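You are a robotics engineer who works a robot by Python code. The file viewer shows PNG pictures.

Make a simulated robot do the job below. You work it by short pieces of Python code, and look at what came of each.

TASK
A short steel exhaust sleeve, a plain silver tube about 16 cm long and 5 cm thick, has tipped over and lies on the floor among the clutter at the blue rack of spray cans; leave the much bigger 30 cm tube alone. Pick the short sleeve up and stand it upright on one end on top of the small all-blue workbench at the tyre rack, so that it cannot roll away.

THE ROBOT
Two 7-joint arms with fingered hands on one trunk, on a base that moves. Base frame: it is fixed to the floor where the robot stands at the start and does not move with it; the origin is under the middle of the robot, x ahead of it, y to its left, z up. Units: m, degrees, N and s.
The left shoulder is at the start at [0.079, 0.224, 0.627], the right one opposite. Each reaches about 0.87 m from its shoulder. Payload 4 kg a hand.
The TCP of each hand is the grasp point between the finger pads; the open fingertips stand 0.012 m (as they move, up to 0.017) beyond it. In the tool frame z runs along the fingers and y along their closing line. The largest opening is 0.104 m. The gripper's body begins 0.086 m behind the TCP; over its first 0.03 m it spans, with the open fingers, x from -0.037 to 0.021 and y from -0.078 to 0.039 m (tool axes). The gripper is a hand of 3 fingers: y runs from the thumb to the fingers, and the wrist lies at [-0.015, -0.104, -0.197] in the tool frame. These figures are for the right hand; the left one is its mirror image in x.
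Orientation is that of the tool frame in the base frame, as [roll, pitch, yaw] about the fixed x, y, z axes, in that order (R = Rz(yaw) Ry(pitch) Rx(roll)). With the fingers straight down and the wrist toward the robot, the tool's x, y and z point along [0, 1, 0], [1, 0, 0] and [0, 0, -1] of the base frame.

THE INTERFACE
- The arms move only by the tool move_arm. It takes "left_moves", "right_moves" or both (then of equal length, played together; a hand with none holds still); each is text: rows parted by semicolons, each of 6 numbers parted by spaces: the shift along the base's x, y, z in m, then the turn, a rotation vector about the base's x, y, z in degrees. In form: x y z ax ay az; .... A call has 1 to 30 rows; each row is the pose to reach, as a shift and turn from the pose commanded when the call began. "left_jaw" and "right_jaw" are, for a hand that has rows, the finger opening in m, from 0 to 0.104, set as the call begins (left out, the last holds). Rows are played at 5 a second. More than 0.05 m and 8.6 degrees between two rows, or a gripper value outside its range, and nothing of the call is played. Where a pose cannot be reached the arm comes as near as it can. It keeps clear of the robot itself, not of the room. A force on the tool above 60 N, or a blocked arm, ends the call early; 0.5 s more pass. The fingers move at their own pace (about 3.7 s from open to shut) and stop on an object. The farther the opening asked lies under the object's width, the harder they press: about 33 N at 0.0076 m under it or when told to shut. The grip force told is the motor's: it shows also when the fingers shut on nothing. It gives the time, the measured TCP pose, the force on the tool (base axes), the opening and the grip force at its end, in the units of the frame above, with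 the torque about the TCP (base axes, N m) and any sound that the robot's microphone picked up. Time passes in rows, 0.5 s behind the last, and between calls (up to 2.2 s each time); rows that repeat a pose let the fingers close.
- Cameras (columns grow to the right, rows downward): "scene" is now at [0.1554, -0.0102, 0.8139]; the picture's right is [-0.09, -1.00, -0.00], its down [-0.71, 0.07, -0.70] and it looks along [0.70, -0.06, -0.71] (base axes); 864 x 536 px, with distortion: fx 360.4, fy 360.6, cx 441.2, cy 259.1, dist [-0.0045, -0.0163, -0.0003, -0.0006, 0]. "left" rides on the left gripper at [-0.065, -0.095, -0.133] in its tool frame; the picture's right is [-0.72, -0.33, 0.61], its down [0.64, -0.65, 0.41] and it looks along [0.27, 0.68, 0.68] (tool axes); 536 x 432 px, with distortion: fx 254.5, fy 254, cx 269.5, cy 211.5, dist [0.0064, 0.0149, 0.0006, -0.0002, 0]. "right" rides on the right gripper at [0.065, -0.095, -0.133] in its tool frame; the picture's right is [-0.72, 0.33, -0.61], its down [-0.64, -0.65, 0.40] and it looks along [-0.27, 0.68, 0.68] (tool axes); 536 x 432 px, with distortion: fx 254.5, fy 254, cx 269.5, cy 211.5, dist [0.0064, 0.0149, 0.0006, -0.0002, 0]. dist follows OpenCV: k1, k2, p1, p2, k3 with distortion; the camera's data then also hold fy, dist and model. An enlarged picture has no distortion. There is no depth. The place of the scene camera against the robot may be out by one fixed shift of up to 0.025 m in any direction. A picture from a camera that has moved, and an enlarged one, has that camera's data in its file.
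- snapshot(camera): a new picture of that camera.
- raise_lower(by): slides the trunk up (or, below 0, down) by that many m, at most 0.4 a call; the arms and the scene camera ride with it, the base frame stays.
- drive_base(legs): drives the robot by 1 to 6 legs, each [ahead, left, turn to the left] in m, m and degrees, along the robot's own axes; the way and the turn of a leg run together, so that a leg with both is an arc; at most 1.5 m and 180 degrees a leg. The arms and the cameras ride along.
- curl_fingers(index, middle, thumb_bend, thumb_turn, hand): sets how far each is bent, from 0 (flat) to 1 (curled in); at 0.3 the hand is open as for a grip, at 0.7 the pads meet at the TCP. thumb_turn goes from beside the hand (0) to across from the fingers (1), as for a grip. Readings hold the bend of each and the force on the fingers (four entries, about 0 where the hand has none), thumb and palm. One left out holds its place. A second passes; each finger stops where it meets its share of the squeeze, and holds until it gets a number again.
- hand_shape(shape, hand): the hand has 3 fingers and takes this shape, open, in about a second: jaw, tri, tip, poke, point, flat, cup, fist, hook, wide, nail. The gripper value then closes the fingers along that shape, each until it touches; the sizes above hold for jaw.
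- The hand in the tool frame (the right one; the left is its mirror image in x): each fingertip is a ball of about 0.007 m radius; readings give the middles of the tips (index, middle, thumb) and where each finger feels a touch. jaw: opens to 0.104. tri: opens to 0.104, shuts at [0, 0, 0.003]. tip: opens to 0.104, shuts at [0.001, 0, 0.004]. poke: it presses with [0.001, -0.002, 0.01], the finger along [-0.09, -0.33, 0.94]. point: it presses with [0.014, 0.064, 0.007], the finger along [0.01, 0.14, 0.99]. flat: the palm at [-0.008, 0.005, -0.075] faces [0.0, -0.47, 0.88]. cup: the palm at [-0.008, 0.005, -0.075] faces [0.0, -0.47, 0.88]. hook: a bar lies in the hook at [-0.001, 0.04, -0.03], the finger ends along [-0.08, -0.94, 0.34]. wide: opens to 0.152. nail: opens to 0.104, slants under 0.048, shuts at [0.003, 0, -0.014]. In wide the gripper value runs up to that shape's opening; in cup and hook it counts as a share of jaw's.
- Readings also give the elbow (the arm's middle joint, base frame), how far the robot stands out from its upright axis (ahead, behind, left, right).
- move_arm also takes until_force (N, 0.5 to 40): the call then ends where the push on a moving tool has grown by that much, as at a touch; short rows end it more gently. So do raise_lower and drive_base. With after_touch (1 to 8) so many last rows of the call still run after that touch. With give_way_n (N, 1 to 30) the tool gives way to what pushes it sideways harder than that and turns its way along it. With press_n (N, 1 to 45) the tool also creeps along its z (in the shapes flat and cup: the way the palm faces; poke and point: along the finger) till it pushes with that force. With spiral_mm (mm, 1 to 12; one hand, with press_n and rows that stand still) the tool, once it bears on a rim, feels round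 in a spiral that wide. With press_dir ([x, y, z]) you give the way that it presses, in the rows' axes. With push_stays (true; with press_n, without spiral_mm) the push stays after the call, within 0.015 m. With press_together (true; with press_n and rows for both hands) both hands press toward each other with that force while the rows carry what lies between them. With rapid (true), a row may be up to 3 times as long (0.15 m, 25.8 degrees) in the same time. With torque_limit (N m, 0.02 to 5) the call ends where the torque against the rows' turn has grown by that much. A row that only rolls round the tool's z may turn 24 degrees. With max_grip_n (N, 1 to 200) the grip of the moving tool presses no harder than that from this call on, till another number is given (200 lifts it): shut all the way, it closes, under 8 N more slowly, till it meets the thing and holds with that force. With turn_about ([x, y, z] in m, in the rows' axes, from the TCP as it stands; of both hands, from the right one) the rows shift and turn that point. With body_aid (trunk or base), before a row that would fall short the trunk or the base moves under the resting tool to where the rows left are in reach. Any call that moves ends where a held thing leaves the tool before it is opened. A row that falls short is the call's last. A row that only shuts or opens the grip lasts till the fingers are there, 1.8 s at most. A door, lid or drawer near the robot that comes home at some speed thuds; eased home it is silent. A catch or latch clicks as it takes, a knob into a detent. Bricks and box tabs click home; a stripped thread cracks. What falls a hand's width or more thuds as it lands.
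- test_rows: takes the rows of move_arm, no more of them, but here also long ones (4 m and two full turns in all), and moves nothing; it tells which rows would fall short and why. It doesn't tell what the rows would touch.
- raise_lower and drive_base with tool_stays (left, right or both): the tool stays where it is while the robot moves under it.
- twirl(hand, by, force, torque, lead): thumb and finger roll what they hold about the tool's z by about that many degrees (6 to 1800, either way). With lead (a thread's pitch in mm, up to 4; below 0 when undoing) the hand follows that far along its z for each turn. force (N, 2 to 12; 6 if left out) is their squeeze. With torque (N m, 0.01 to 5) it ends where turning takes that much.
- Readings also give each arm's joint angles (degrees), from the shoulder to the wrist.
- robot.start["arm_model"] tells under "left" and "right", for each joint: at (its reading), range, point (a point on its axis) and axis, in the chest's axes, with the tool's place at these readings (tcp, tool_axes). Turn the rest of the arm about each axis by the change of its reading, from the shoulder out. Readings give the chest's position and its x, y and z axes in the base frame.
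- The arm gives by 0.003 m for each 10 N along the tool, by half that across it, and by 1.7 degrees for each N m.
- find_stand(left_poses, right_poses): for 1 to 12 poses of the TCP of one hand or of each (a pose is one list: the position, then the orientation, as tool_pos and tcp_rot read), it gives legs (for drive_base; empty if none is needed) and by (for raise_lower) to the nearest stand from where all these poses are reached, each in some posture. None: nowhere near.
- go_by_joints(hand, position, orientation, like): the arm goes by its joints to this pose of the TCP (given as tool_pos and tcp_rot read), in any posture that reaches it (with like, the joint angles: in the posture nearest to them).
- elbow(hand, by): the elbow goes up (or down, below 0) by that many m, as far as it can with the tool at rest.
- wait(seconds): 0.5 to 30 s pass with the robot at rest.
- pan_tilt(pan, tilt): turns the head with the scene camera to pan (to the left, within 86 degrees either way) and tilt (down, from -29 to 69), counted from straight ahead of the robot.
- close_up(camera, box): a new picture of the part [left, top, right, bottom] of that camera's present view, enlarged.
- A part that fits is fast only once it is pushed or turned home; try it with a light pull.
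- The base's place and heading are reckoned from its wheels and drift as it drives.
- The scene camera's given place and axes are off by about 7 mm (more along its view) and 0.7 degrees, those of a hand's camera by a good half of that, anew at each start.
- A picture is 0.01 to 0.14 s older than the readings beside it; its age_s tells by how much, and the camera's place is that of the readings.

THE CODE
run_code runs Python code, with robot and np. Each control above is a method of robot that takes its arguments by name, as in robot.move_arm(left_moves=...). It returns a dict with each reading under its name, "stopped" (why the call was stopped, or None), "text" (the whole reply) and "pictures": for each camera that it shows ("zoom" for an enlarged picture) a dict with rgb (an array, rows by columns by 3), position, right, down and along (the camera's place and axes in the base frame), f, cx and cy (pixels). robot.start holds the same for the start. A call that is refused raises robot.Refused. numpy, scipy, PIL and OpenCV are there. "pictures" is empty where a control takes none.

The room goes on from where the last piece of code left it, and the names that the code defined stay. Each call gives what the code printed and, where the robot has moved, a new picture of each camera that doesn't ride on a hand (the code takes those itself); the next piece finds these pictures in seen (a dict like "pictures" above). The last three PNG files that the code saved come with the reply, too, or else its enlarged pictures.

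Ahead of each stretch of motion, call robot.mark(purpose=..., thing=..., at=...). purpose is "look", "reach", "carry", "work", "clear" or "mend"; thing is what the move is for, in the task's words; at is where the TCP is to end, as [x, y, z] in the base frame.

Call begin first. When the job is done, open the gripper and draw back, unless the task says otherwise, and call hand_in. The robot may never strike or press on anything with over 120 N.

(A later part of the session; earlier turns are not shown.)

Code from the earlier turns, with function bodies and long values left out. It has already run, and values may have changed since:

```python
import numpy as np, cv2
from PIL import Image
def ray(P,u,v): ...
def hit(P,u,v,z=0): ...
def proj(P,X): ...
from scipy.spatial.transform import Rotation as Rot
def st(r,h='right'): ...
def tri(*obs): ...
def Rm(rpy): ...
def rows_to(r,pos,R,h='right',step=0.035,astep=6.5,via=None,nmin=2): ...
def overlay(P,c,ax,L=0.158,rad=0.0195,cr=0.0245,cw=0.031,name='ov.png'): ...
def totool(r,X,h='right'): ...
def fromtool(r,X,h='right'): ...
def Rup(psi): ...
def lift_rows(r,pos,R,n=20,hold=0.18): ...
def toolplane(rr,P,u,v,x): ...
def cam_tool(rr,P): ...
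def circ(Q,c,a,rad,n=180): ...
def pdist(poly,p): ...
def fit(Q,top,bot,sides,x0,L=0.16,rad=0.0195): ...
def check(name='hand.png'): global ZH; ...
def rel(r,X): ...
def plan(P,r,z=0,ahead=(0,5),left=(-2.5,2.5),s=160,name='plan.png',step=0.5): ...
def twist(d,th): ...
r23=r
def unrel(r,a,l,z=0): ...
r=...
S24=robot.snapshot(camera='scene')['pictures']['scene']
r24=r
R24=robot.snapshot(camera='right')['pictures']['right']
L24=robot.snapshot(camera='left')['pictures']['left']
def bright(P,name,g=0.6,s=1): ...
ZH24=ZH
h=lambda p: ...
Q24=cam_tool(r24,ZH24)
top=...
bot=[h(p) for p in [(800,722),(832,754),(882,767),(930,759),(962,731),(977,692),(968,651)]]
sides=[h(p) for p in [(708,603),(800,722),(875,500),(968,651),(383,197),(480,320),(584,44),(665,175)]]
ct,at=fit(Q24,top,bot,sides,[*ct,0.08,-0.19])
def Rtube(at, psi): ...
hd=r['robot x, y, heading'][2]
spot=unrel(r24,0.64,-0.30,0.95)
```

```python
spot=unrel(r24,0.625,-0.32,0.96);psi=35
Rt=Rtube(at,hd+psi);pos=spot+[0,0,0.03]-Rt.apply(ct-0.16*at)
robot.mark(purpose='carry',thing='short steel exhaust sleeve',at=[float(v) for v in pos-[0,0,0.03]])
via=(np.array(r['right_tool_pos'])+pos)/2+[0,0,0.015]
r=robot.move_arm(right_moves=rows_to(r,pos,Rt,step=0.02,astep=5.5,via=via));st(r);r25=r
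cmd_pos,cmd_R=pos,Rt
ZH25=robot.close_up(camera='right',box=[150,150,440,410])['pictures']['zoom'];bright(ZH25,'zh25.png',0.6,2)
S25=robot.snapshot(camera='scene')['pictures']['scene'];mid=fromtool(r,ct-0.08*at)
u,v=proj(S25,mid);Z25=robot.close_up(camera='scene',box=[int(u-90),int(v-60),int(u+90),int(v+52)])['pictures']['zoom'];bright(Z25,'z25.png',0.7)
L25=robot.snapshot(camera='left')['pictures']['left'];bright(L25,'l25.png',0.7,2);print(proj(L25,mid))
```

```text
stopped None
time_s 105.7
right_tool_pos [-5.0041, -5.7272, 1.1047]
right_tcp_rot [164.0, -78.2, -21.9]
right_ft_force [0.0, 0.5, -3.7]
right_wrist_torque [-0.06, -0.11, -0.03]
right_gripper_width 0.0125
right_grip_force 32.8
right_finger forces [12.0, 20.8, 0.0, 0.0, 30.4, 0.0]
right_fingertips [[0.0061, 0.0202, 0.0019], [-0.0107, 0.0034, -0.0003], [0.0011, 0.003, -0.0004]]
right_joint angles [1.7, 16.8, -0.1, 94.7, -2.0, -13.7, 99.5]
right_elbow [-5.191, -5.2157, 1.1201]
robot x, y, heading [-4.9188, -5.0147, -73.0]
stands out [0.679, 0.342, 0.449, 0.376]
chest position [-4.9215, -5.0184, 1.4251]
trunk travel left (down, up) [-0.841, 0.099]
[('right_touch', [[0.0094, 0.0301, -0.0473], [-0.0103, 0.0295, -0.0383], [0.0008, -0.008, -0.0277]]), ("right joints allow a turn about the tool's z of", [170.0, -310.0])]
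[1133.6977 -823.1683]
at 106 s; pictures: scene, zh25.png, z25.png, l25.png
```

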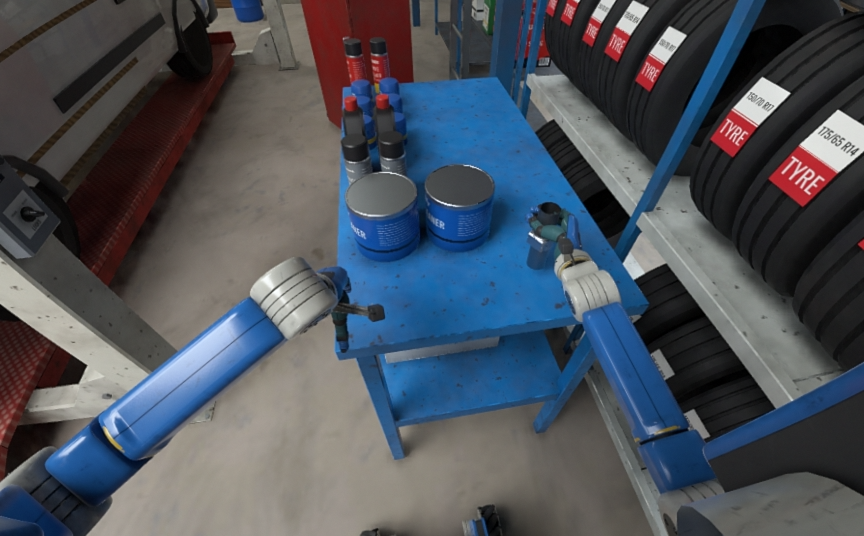

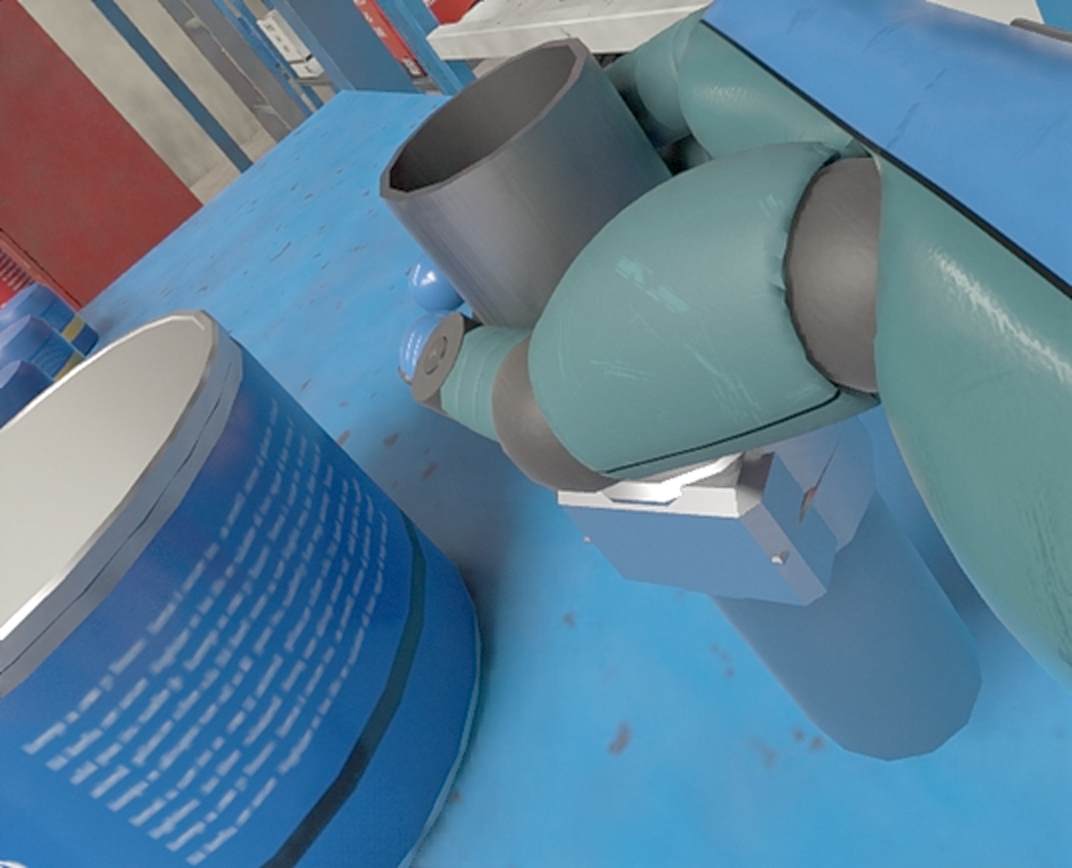

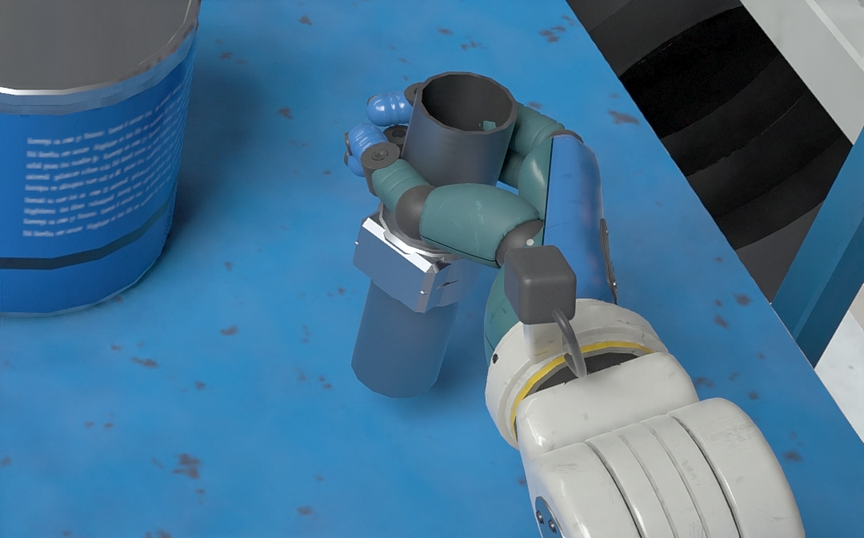

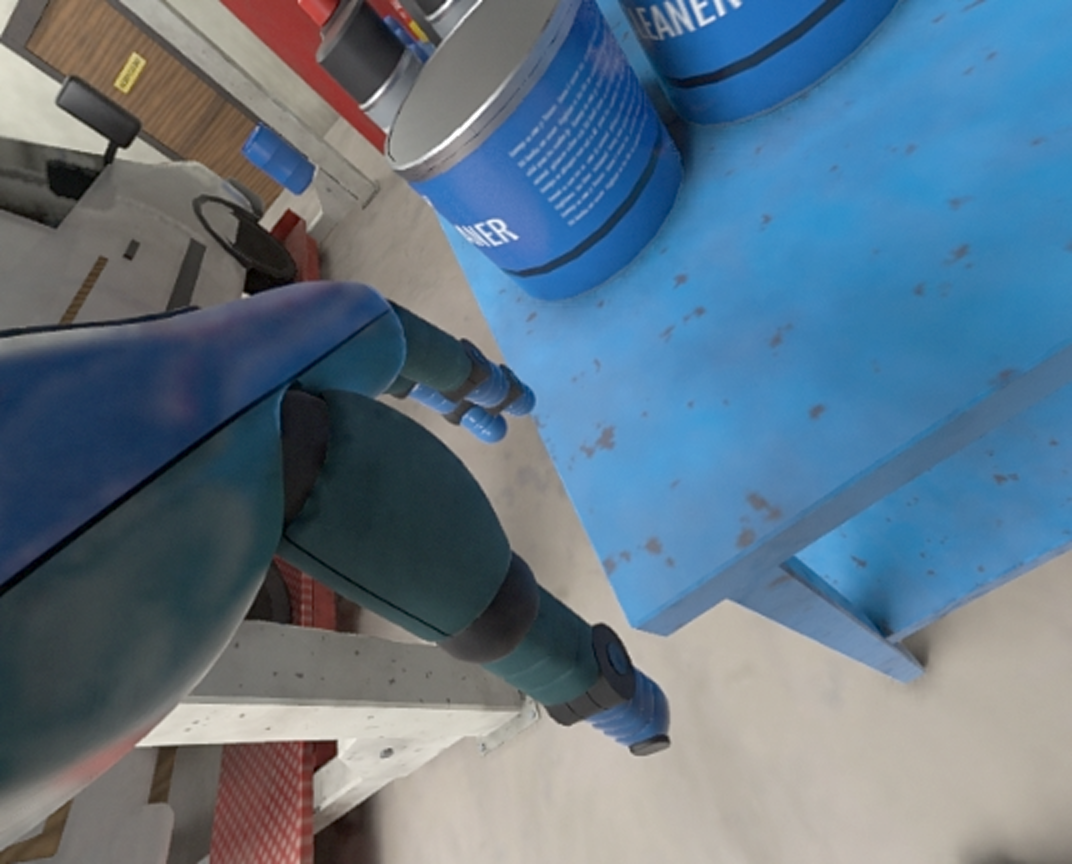

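```python
Q25=cam_tool(r25,ZH25)
top=[h(p) for p in [(380,192),(386,168),(438,108),(500,66),(548,41),(578,38),(589,53),(575,86),(520,134),(440,186),(398,202)]]
bot=[h(p) for p in [(815,724),(846,750),(890,760),(932,752),(967,724),(982,684),(973,643)]]
sides=[h(p) for p in [(712,597),(815,724),(877,493),(973,643),(383,197),(482,322),(584,44),(671,175)]]
ct,at=fit(Q25,top,bot,sides,[*ct,0.06,-0.19])
aw=Rm(r['right_tcp_rot']).apply(at);print('axis world',aw,np.degrees(np.arccos(aw[2])),'bottom',fromtool(r,ct-0.16*at))
def axisplane(P,e1,e2):
    ns=[]
    for p,q in (e1,e2):
        n=np.cross(ray(P,*p)[1],ray(P,*q)[1]);ns.append(n/np.linalg.norm(n))
    n=ns[0]+ns[1];return n/np.linalg.norm(n)
n1=axisplane(Z25,((415,93),(352,362)),((517,112),(436,380)))
n2=axisplane(ZH25,(h((383,197)),h((815,724))),(h((584,44)),h((973,643))))
a2=np.cross(n1,n2);a2/=np.linalg.norm(a2)*np.sign(a2[2]);print(n1,n2,a2,np.degrees(np.arcsin(n1[2])),np.degrees(np.arcsin(n2[2])))
print('top tri',tri((Z25,466,102),(ZH25,*h((484,120)))),fromtool(r,ct))
print(tri((Z25,394,370),(ZH25,*proj(Q25,ct-0.16*at))))
```

```text
top [ 0.0358  0.0077 -0.0512] axis [ 0.9812  0.0458 -0.1876] bottom [-0.1212  0.0004 -0.0211] rms 0.794298784117955
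axis world [0.0138 0.0028 0.9999] 0.8061599335904686 bottom [-5.0436 -5.7055  0.9903]
[ 0.9718 -0.2352 -0.0172] [ 0.9995 -0.0299 -0.0136] [ 0.013  -0.0191  0.9997] -0.9830689628346658 -0.778345084894058
top tri (array([-5.0446, -5.7587,  1.1327]), [0.0011, 0.0011]) [-5.0414 -5.705   1.1503]
(array([-5.0361, -5.683 ,  1.0353]), [0.0082, 0.0082])
at 106 s; pictures: none, as the robot has not moved
```

```python
rv=np.degrees(np.cross(aw,[0,0,1]))
zs=[-0.005,-0.010,-0.015,-0.019,-0.022]+list(-0.022-0.0012*np.arange(1,24))
rows='; '.join(f'0 0 {z:.4f} {rv[0]*min(1,(i+1)/4):.3f} {rv[1]*min(1,(i+1)/4):.3f} 0' for i,z in enumerate(zs))
r=robot.move_arm(right_moves=rows,until_force=3.0);st(r);r26=r
ZH26=robot.close_up(camera='right',box=[150,150,440,410])['pictures']['zoom'];bright(ZH26,'zh26.png',0.6,2)
Z26=robot.close_up(camera='scene',box=[int(u-90),int(v-50),int(u+90),int(v+62)])['pictures']['zoom'];bright(Z26,'z26.png',0.7)
print('bottom',fromtool(r,ct-0.16*at),Rm(r['right_tcp_rot']).apply(at))
```

```text
stopped stopped in row 20 (right hand): the force on the tool changed by as much as was asked; the commanded pose now lies on the row's line, as far along as the tool got
time_s 110.1
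right_tool_pos [-5.0043, -5.7282, 1.0696]
right_tcp_rot [163.7, -78.7, -21.5]
right_ft_force [-0.4, -1.0, -0.6]
right_wrist_torque [-0.16, -0.03, 0.03]
right_gripper_width 0.0123
right_grip_force 33.9
right_finger forces [13.0, 22.4, 0.0, 0.1, 31.6, 0.0]
right_fingertips [[0.0058, 0.0222, 0.0018], [-0.0107, 0.0033, -0.0002], [-0.0011, 0.0037, -0.0004]]
right_joint angles [2.1, 14.6, 0.4, 87.8, -2.6, -7.0, 98.3]
right_elbow [-5.1817, -5.2123, 1.1179]
robot x, y, heading [-4.9188, -5.0147, -72.9]
stands out [0.68, 0.342, 0.449, 0.374]
chest position [-4.9214, -5.0185, 1.4252]
trunk travel left (down, up) [-0.841, 0.099]
[('right_touch', [[0.0096, 0.0305, -0.0486], [-0.0135, 0.0247, -0.0249], [0.0004, -0.0076, -0.0293]]), ("right joints allow a turn about the tool's z of", [180.0, -120.0]), ('stopped in row 20 (right hand)', "the force on the tool changed by as much as was asked; the commanded pose now lies on the row's line, as far along as the tool got")]
bottom [-5.043  -5.707   0.9548] [0.0061 0.007  1.    ]
at 110 s; pictures: scene, zh26.png, z26.png
```

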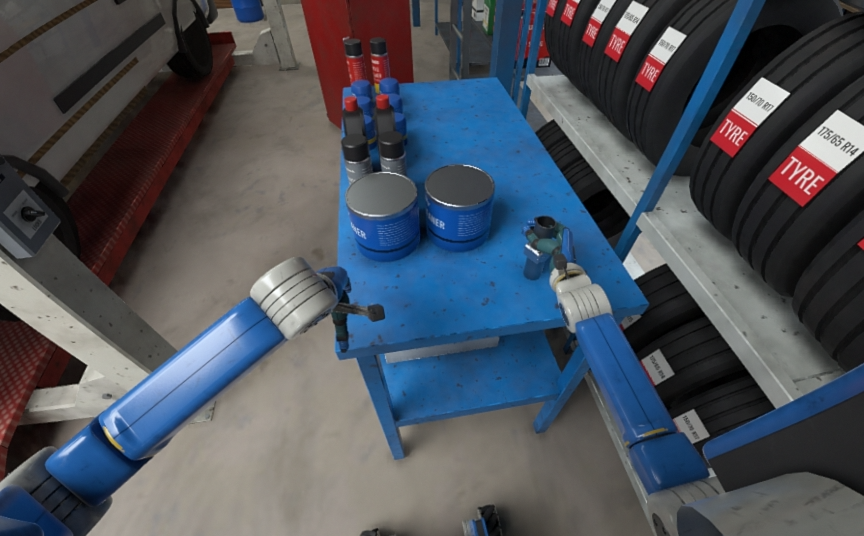

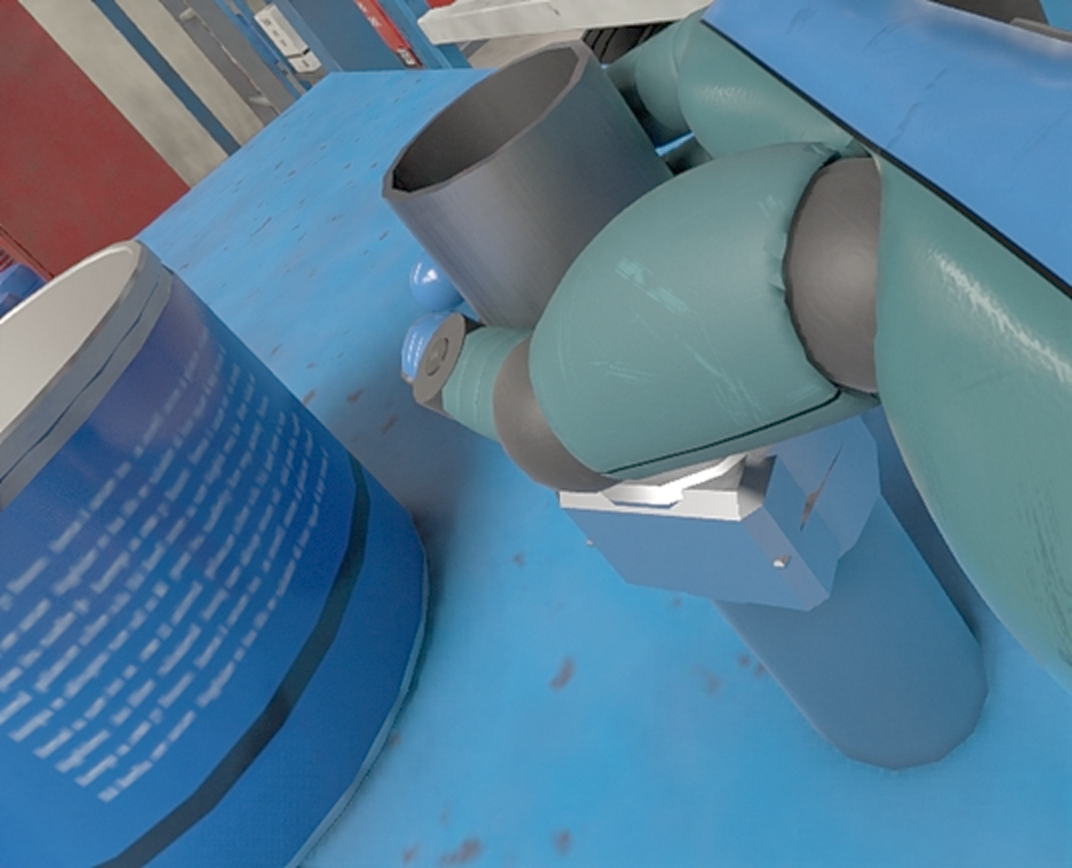

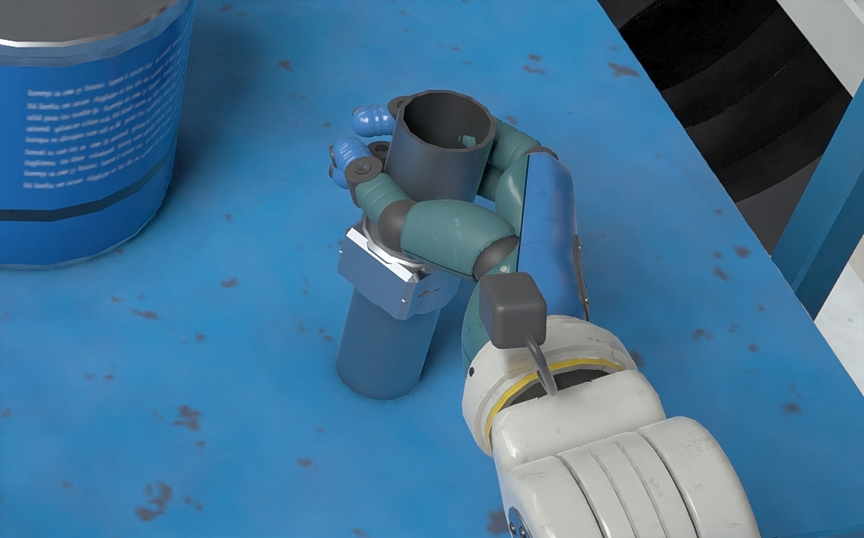

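```python
Rn=Rm(r['right_tcp_rot']);yh=Rn.apply([0,1,0]);yh[2]=0;yh/=np.linalg.norm(yh);zh=np.cross([0,0,1],yh);print(yh,zh,Rn.apply([0,0,1]))
end=np.array(r['right_tool_pos'])-0.17*zh+[0,0,0.06]
robot.mark(purpose='clear',thing='short steel exhaust sleeve',at=[float(x) for x in end])
ss=[0,0,0,0]+list(np.linspace(0,1,12)[1:])
rows='; '.join(' '.join(f'{x:.4f}' for x in [*(s*(0.004*yh-0.006*zh)),0,0,0]) for s in ss)
r=robot.move_arm(right_moves=rows,right_jaw=0.104);st(r);r27=r
ZH27=robot.close_up(camera='right',box=[150,150,440,410])['pictures']['zoom'];bright(ZH27,'zh27.png',0.6,2)
Z27=robot.close_up(camera='scene',box=[int(u-90),int(v-50),int(u+90),int(v+62)])['pictures']['zoom'];bright(Z27,'z27.png',0.7)
```

```text
[-0.6088 -0.7933  0.    ] [ 0.7933 -0.6088  0.    ] [ 0.7728 -0.6061 -0.1881]
stopped None
time_s 115.8
right_tool_pos [-5.0104, -5.725, 1.0713]
right_tcp_rot [166.1, -78.6, -24.1]
right_ft_force [0.1, 0.5, 0.9]
right_wrist_torque [0.02, 0.01, 0.03]
right_gripper_width 0.0976
right_grip_force 0.0
right_finger forces [0.0, 0.0, 0.0, 0.0, 0.0, 0.0]
right_fingertips [[0.0055, 0.0574, 0.0025], [-0.0106, 0.0594, 0.0028], [-0.0004, -0.0597, 0.0014]]
right_joint angles [1.4, 15.7, 0.3, 88.5, -1.8, -7.3, 98.6]
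right_elbow [-5.1859, -5.2111, 1.1195]
robot x, y, heading [-4.9188, -5.0147, -72.9]
stands out [0.698, 0.342, 0.449, 0.382]
chest position [-4.9214, -5.0183, 1.4252]
trunk travel left (down, up) [-0.841, 0.099]
[("right joints allow a turn about the tool's z of", [180.0, -310.0])]
at 116 s; pictures: scene, zh27.png, z27.png
```

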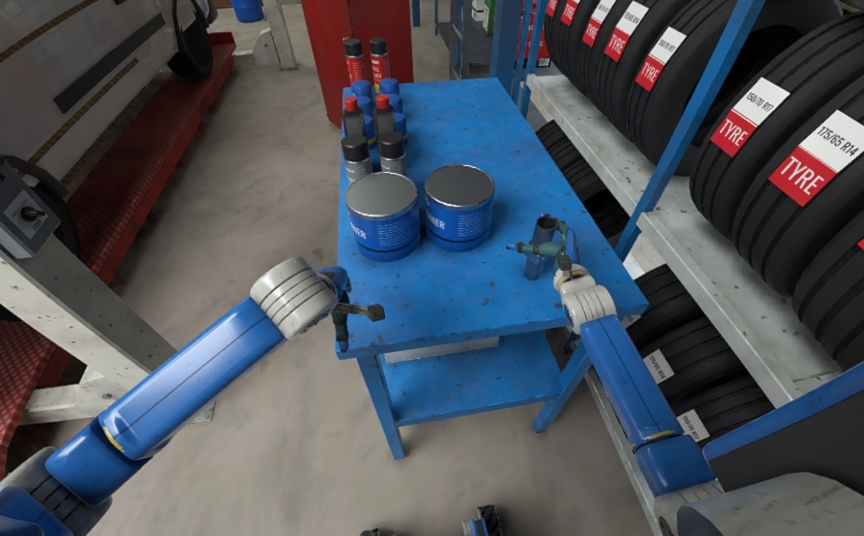

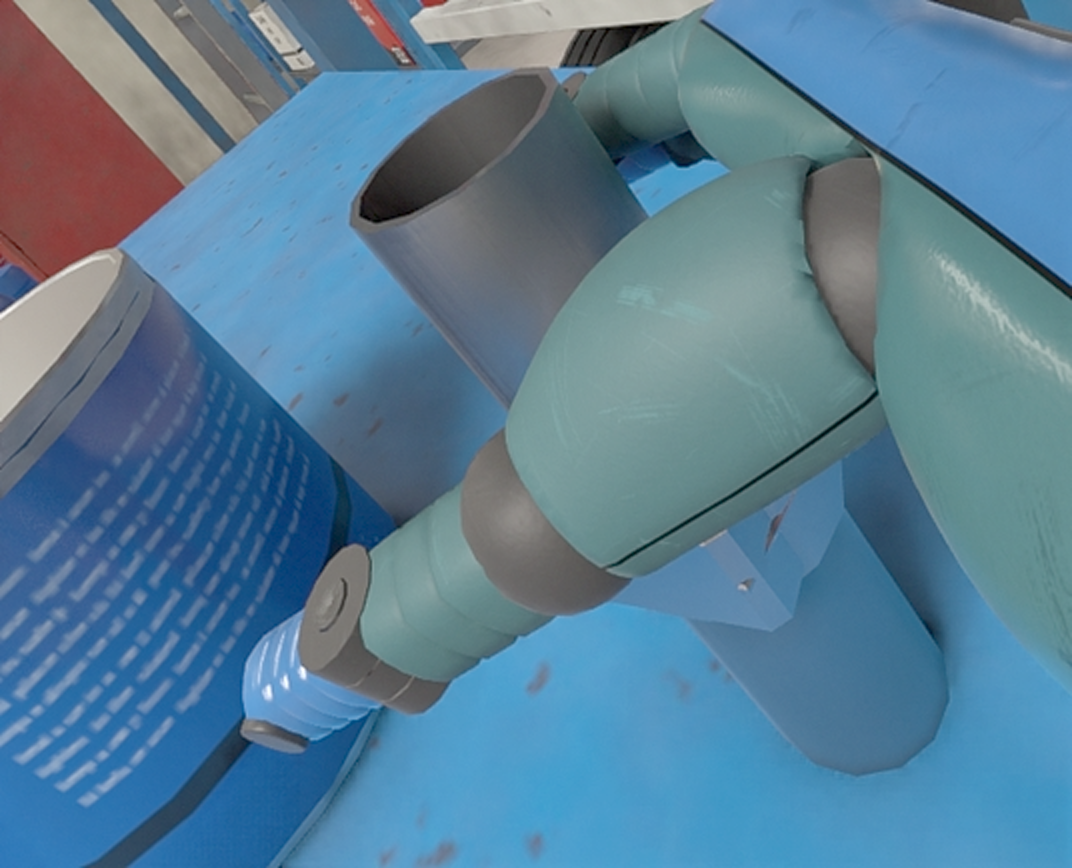

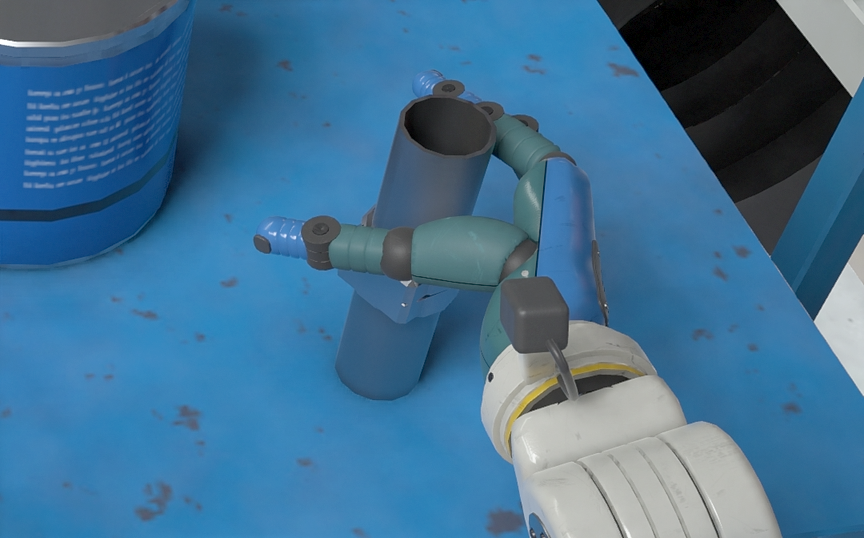

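```python
end=np.array(r['right_tool_pos'])-0.16*zh+[0,0,0.04]
rows=rows_to(r,end,Rm(r['right_tcp_rot']),step=0.02)
t=robot.test_rows(right_moves=rows)['text'];print(t)
if t.startswith('every row'):
    robot.mark(purpose='clear',thing='short steel exhaust sleeve',at=[float(x) for x in end])
    r=robot.move_arm(right_moves=rows);st(r)
    R28=robot.snapshot(camera='right')['pictures']['right'];bright(R28,'r28.png',0.7,2)
    Z28=robot.close_up(camera='scene',box=[int(u-90),int(v-50),int(u+90),int(v+62)])['pictures']['zoom'];bright(Z28,'z28.png',0.7)
```

```text
every row is in reach
right fingertips at the last pose, as now bent (base frame): [[-5.169, -5.675, 1.117], [-5.172, -5.676, 1.101], [-5.1, -5.582, 1.106]]
stopped None
time_s 121.1
right_tool_pos [-5.1373, -5.6285, 1.1108]
right_tcp_rot [165.3, -78.6, -23.1]
right_ft_force [-0.2, 0.3, -1.0]
right_wrist_torque [-0.01, 0.02, 0.06]
right_gripper_width 0.0975
right_grip_force 0.0
right_finger forces [0.0, 0.1, 0.1, 0.1, 0.0, 0.0]
right_fingertips [[0.0055, 0.0574, 0.0025], [-0.0106, 0.0594, 0.0028], [-0.0004, -0.0597, 0.0014]]
right_joint angles [-20.9, 32.3, 4.8, 108.0, 10.4, -5.0, 103.7]
right_elbow [-5.3028, -5.1098, 1.1673]
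robot x, y, heading [-4.9188, -5.0147, -72.9]
stands out [0.577, 0.342, 0.448, 0.475]
chest position [-4.9222, -5.0187, 1.4248]
trunk travel left (down, up) [-0.841, 0.099]
[("right joints allow a turn about the tool's z of", [190.0, -360.0])]
at 122 s; pictures: scene, r28.png, z28.png
```

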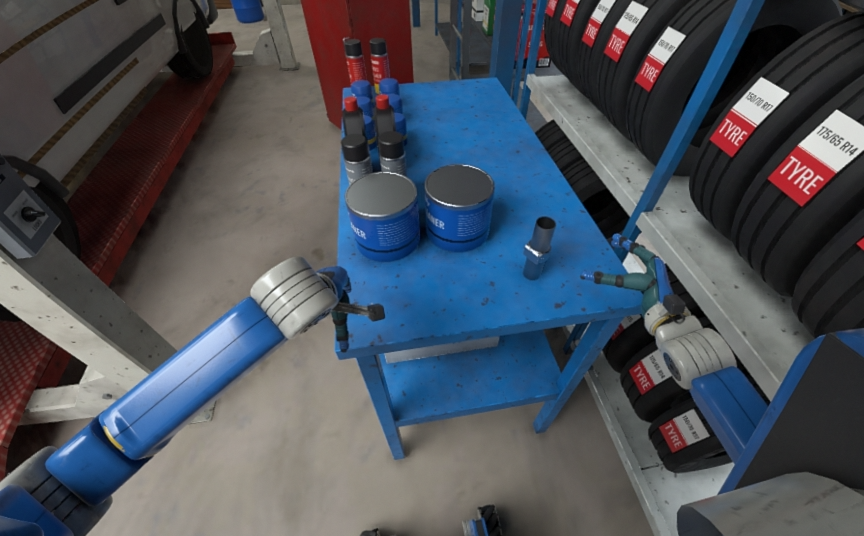

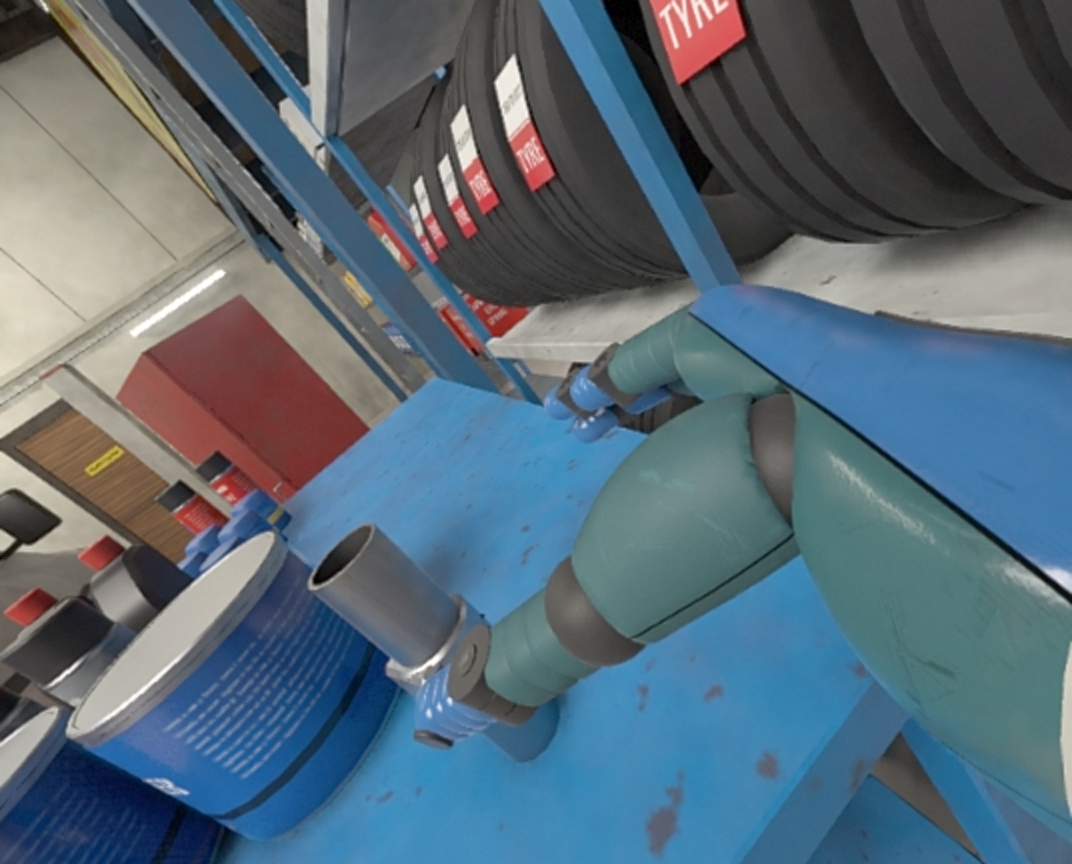

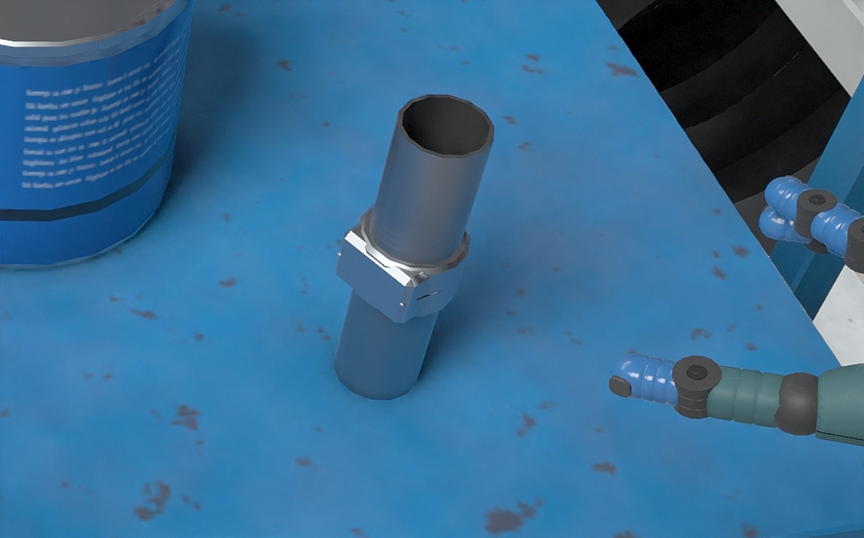

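Request:
hand_in()

```text
Handed in.
```

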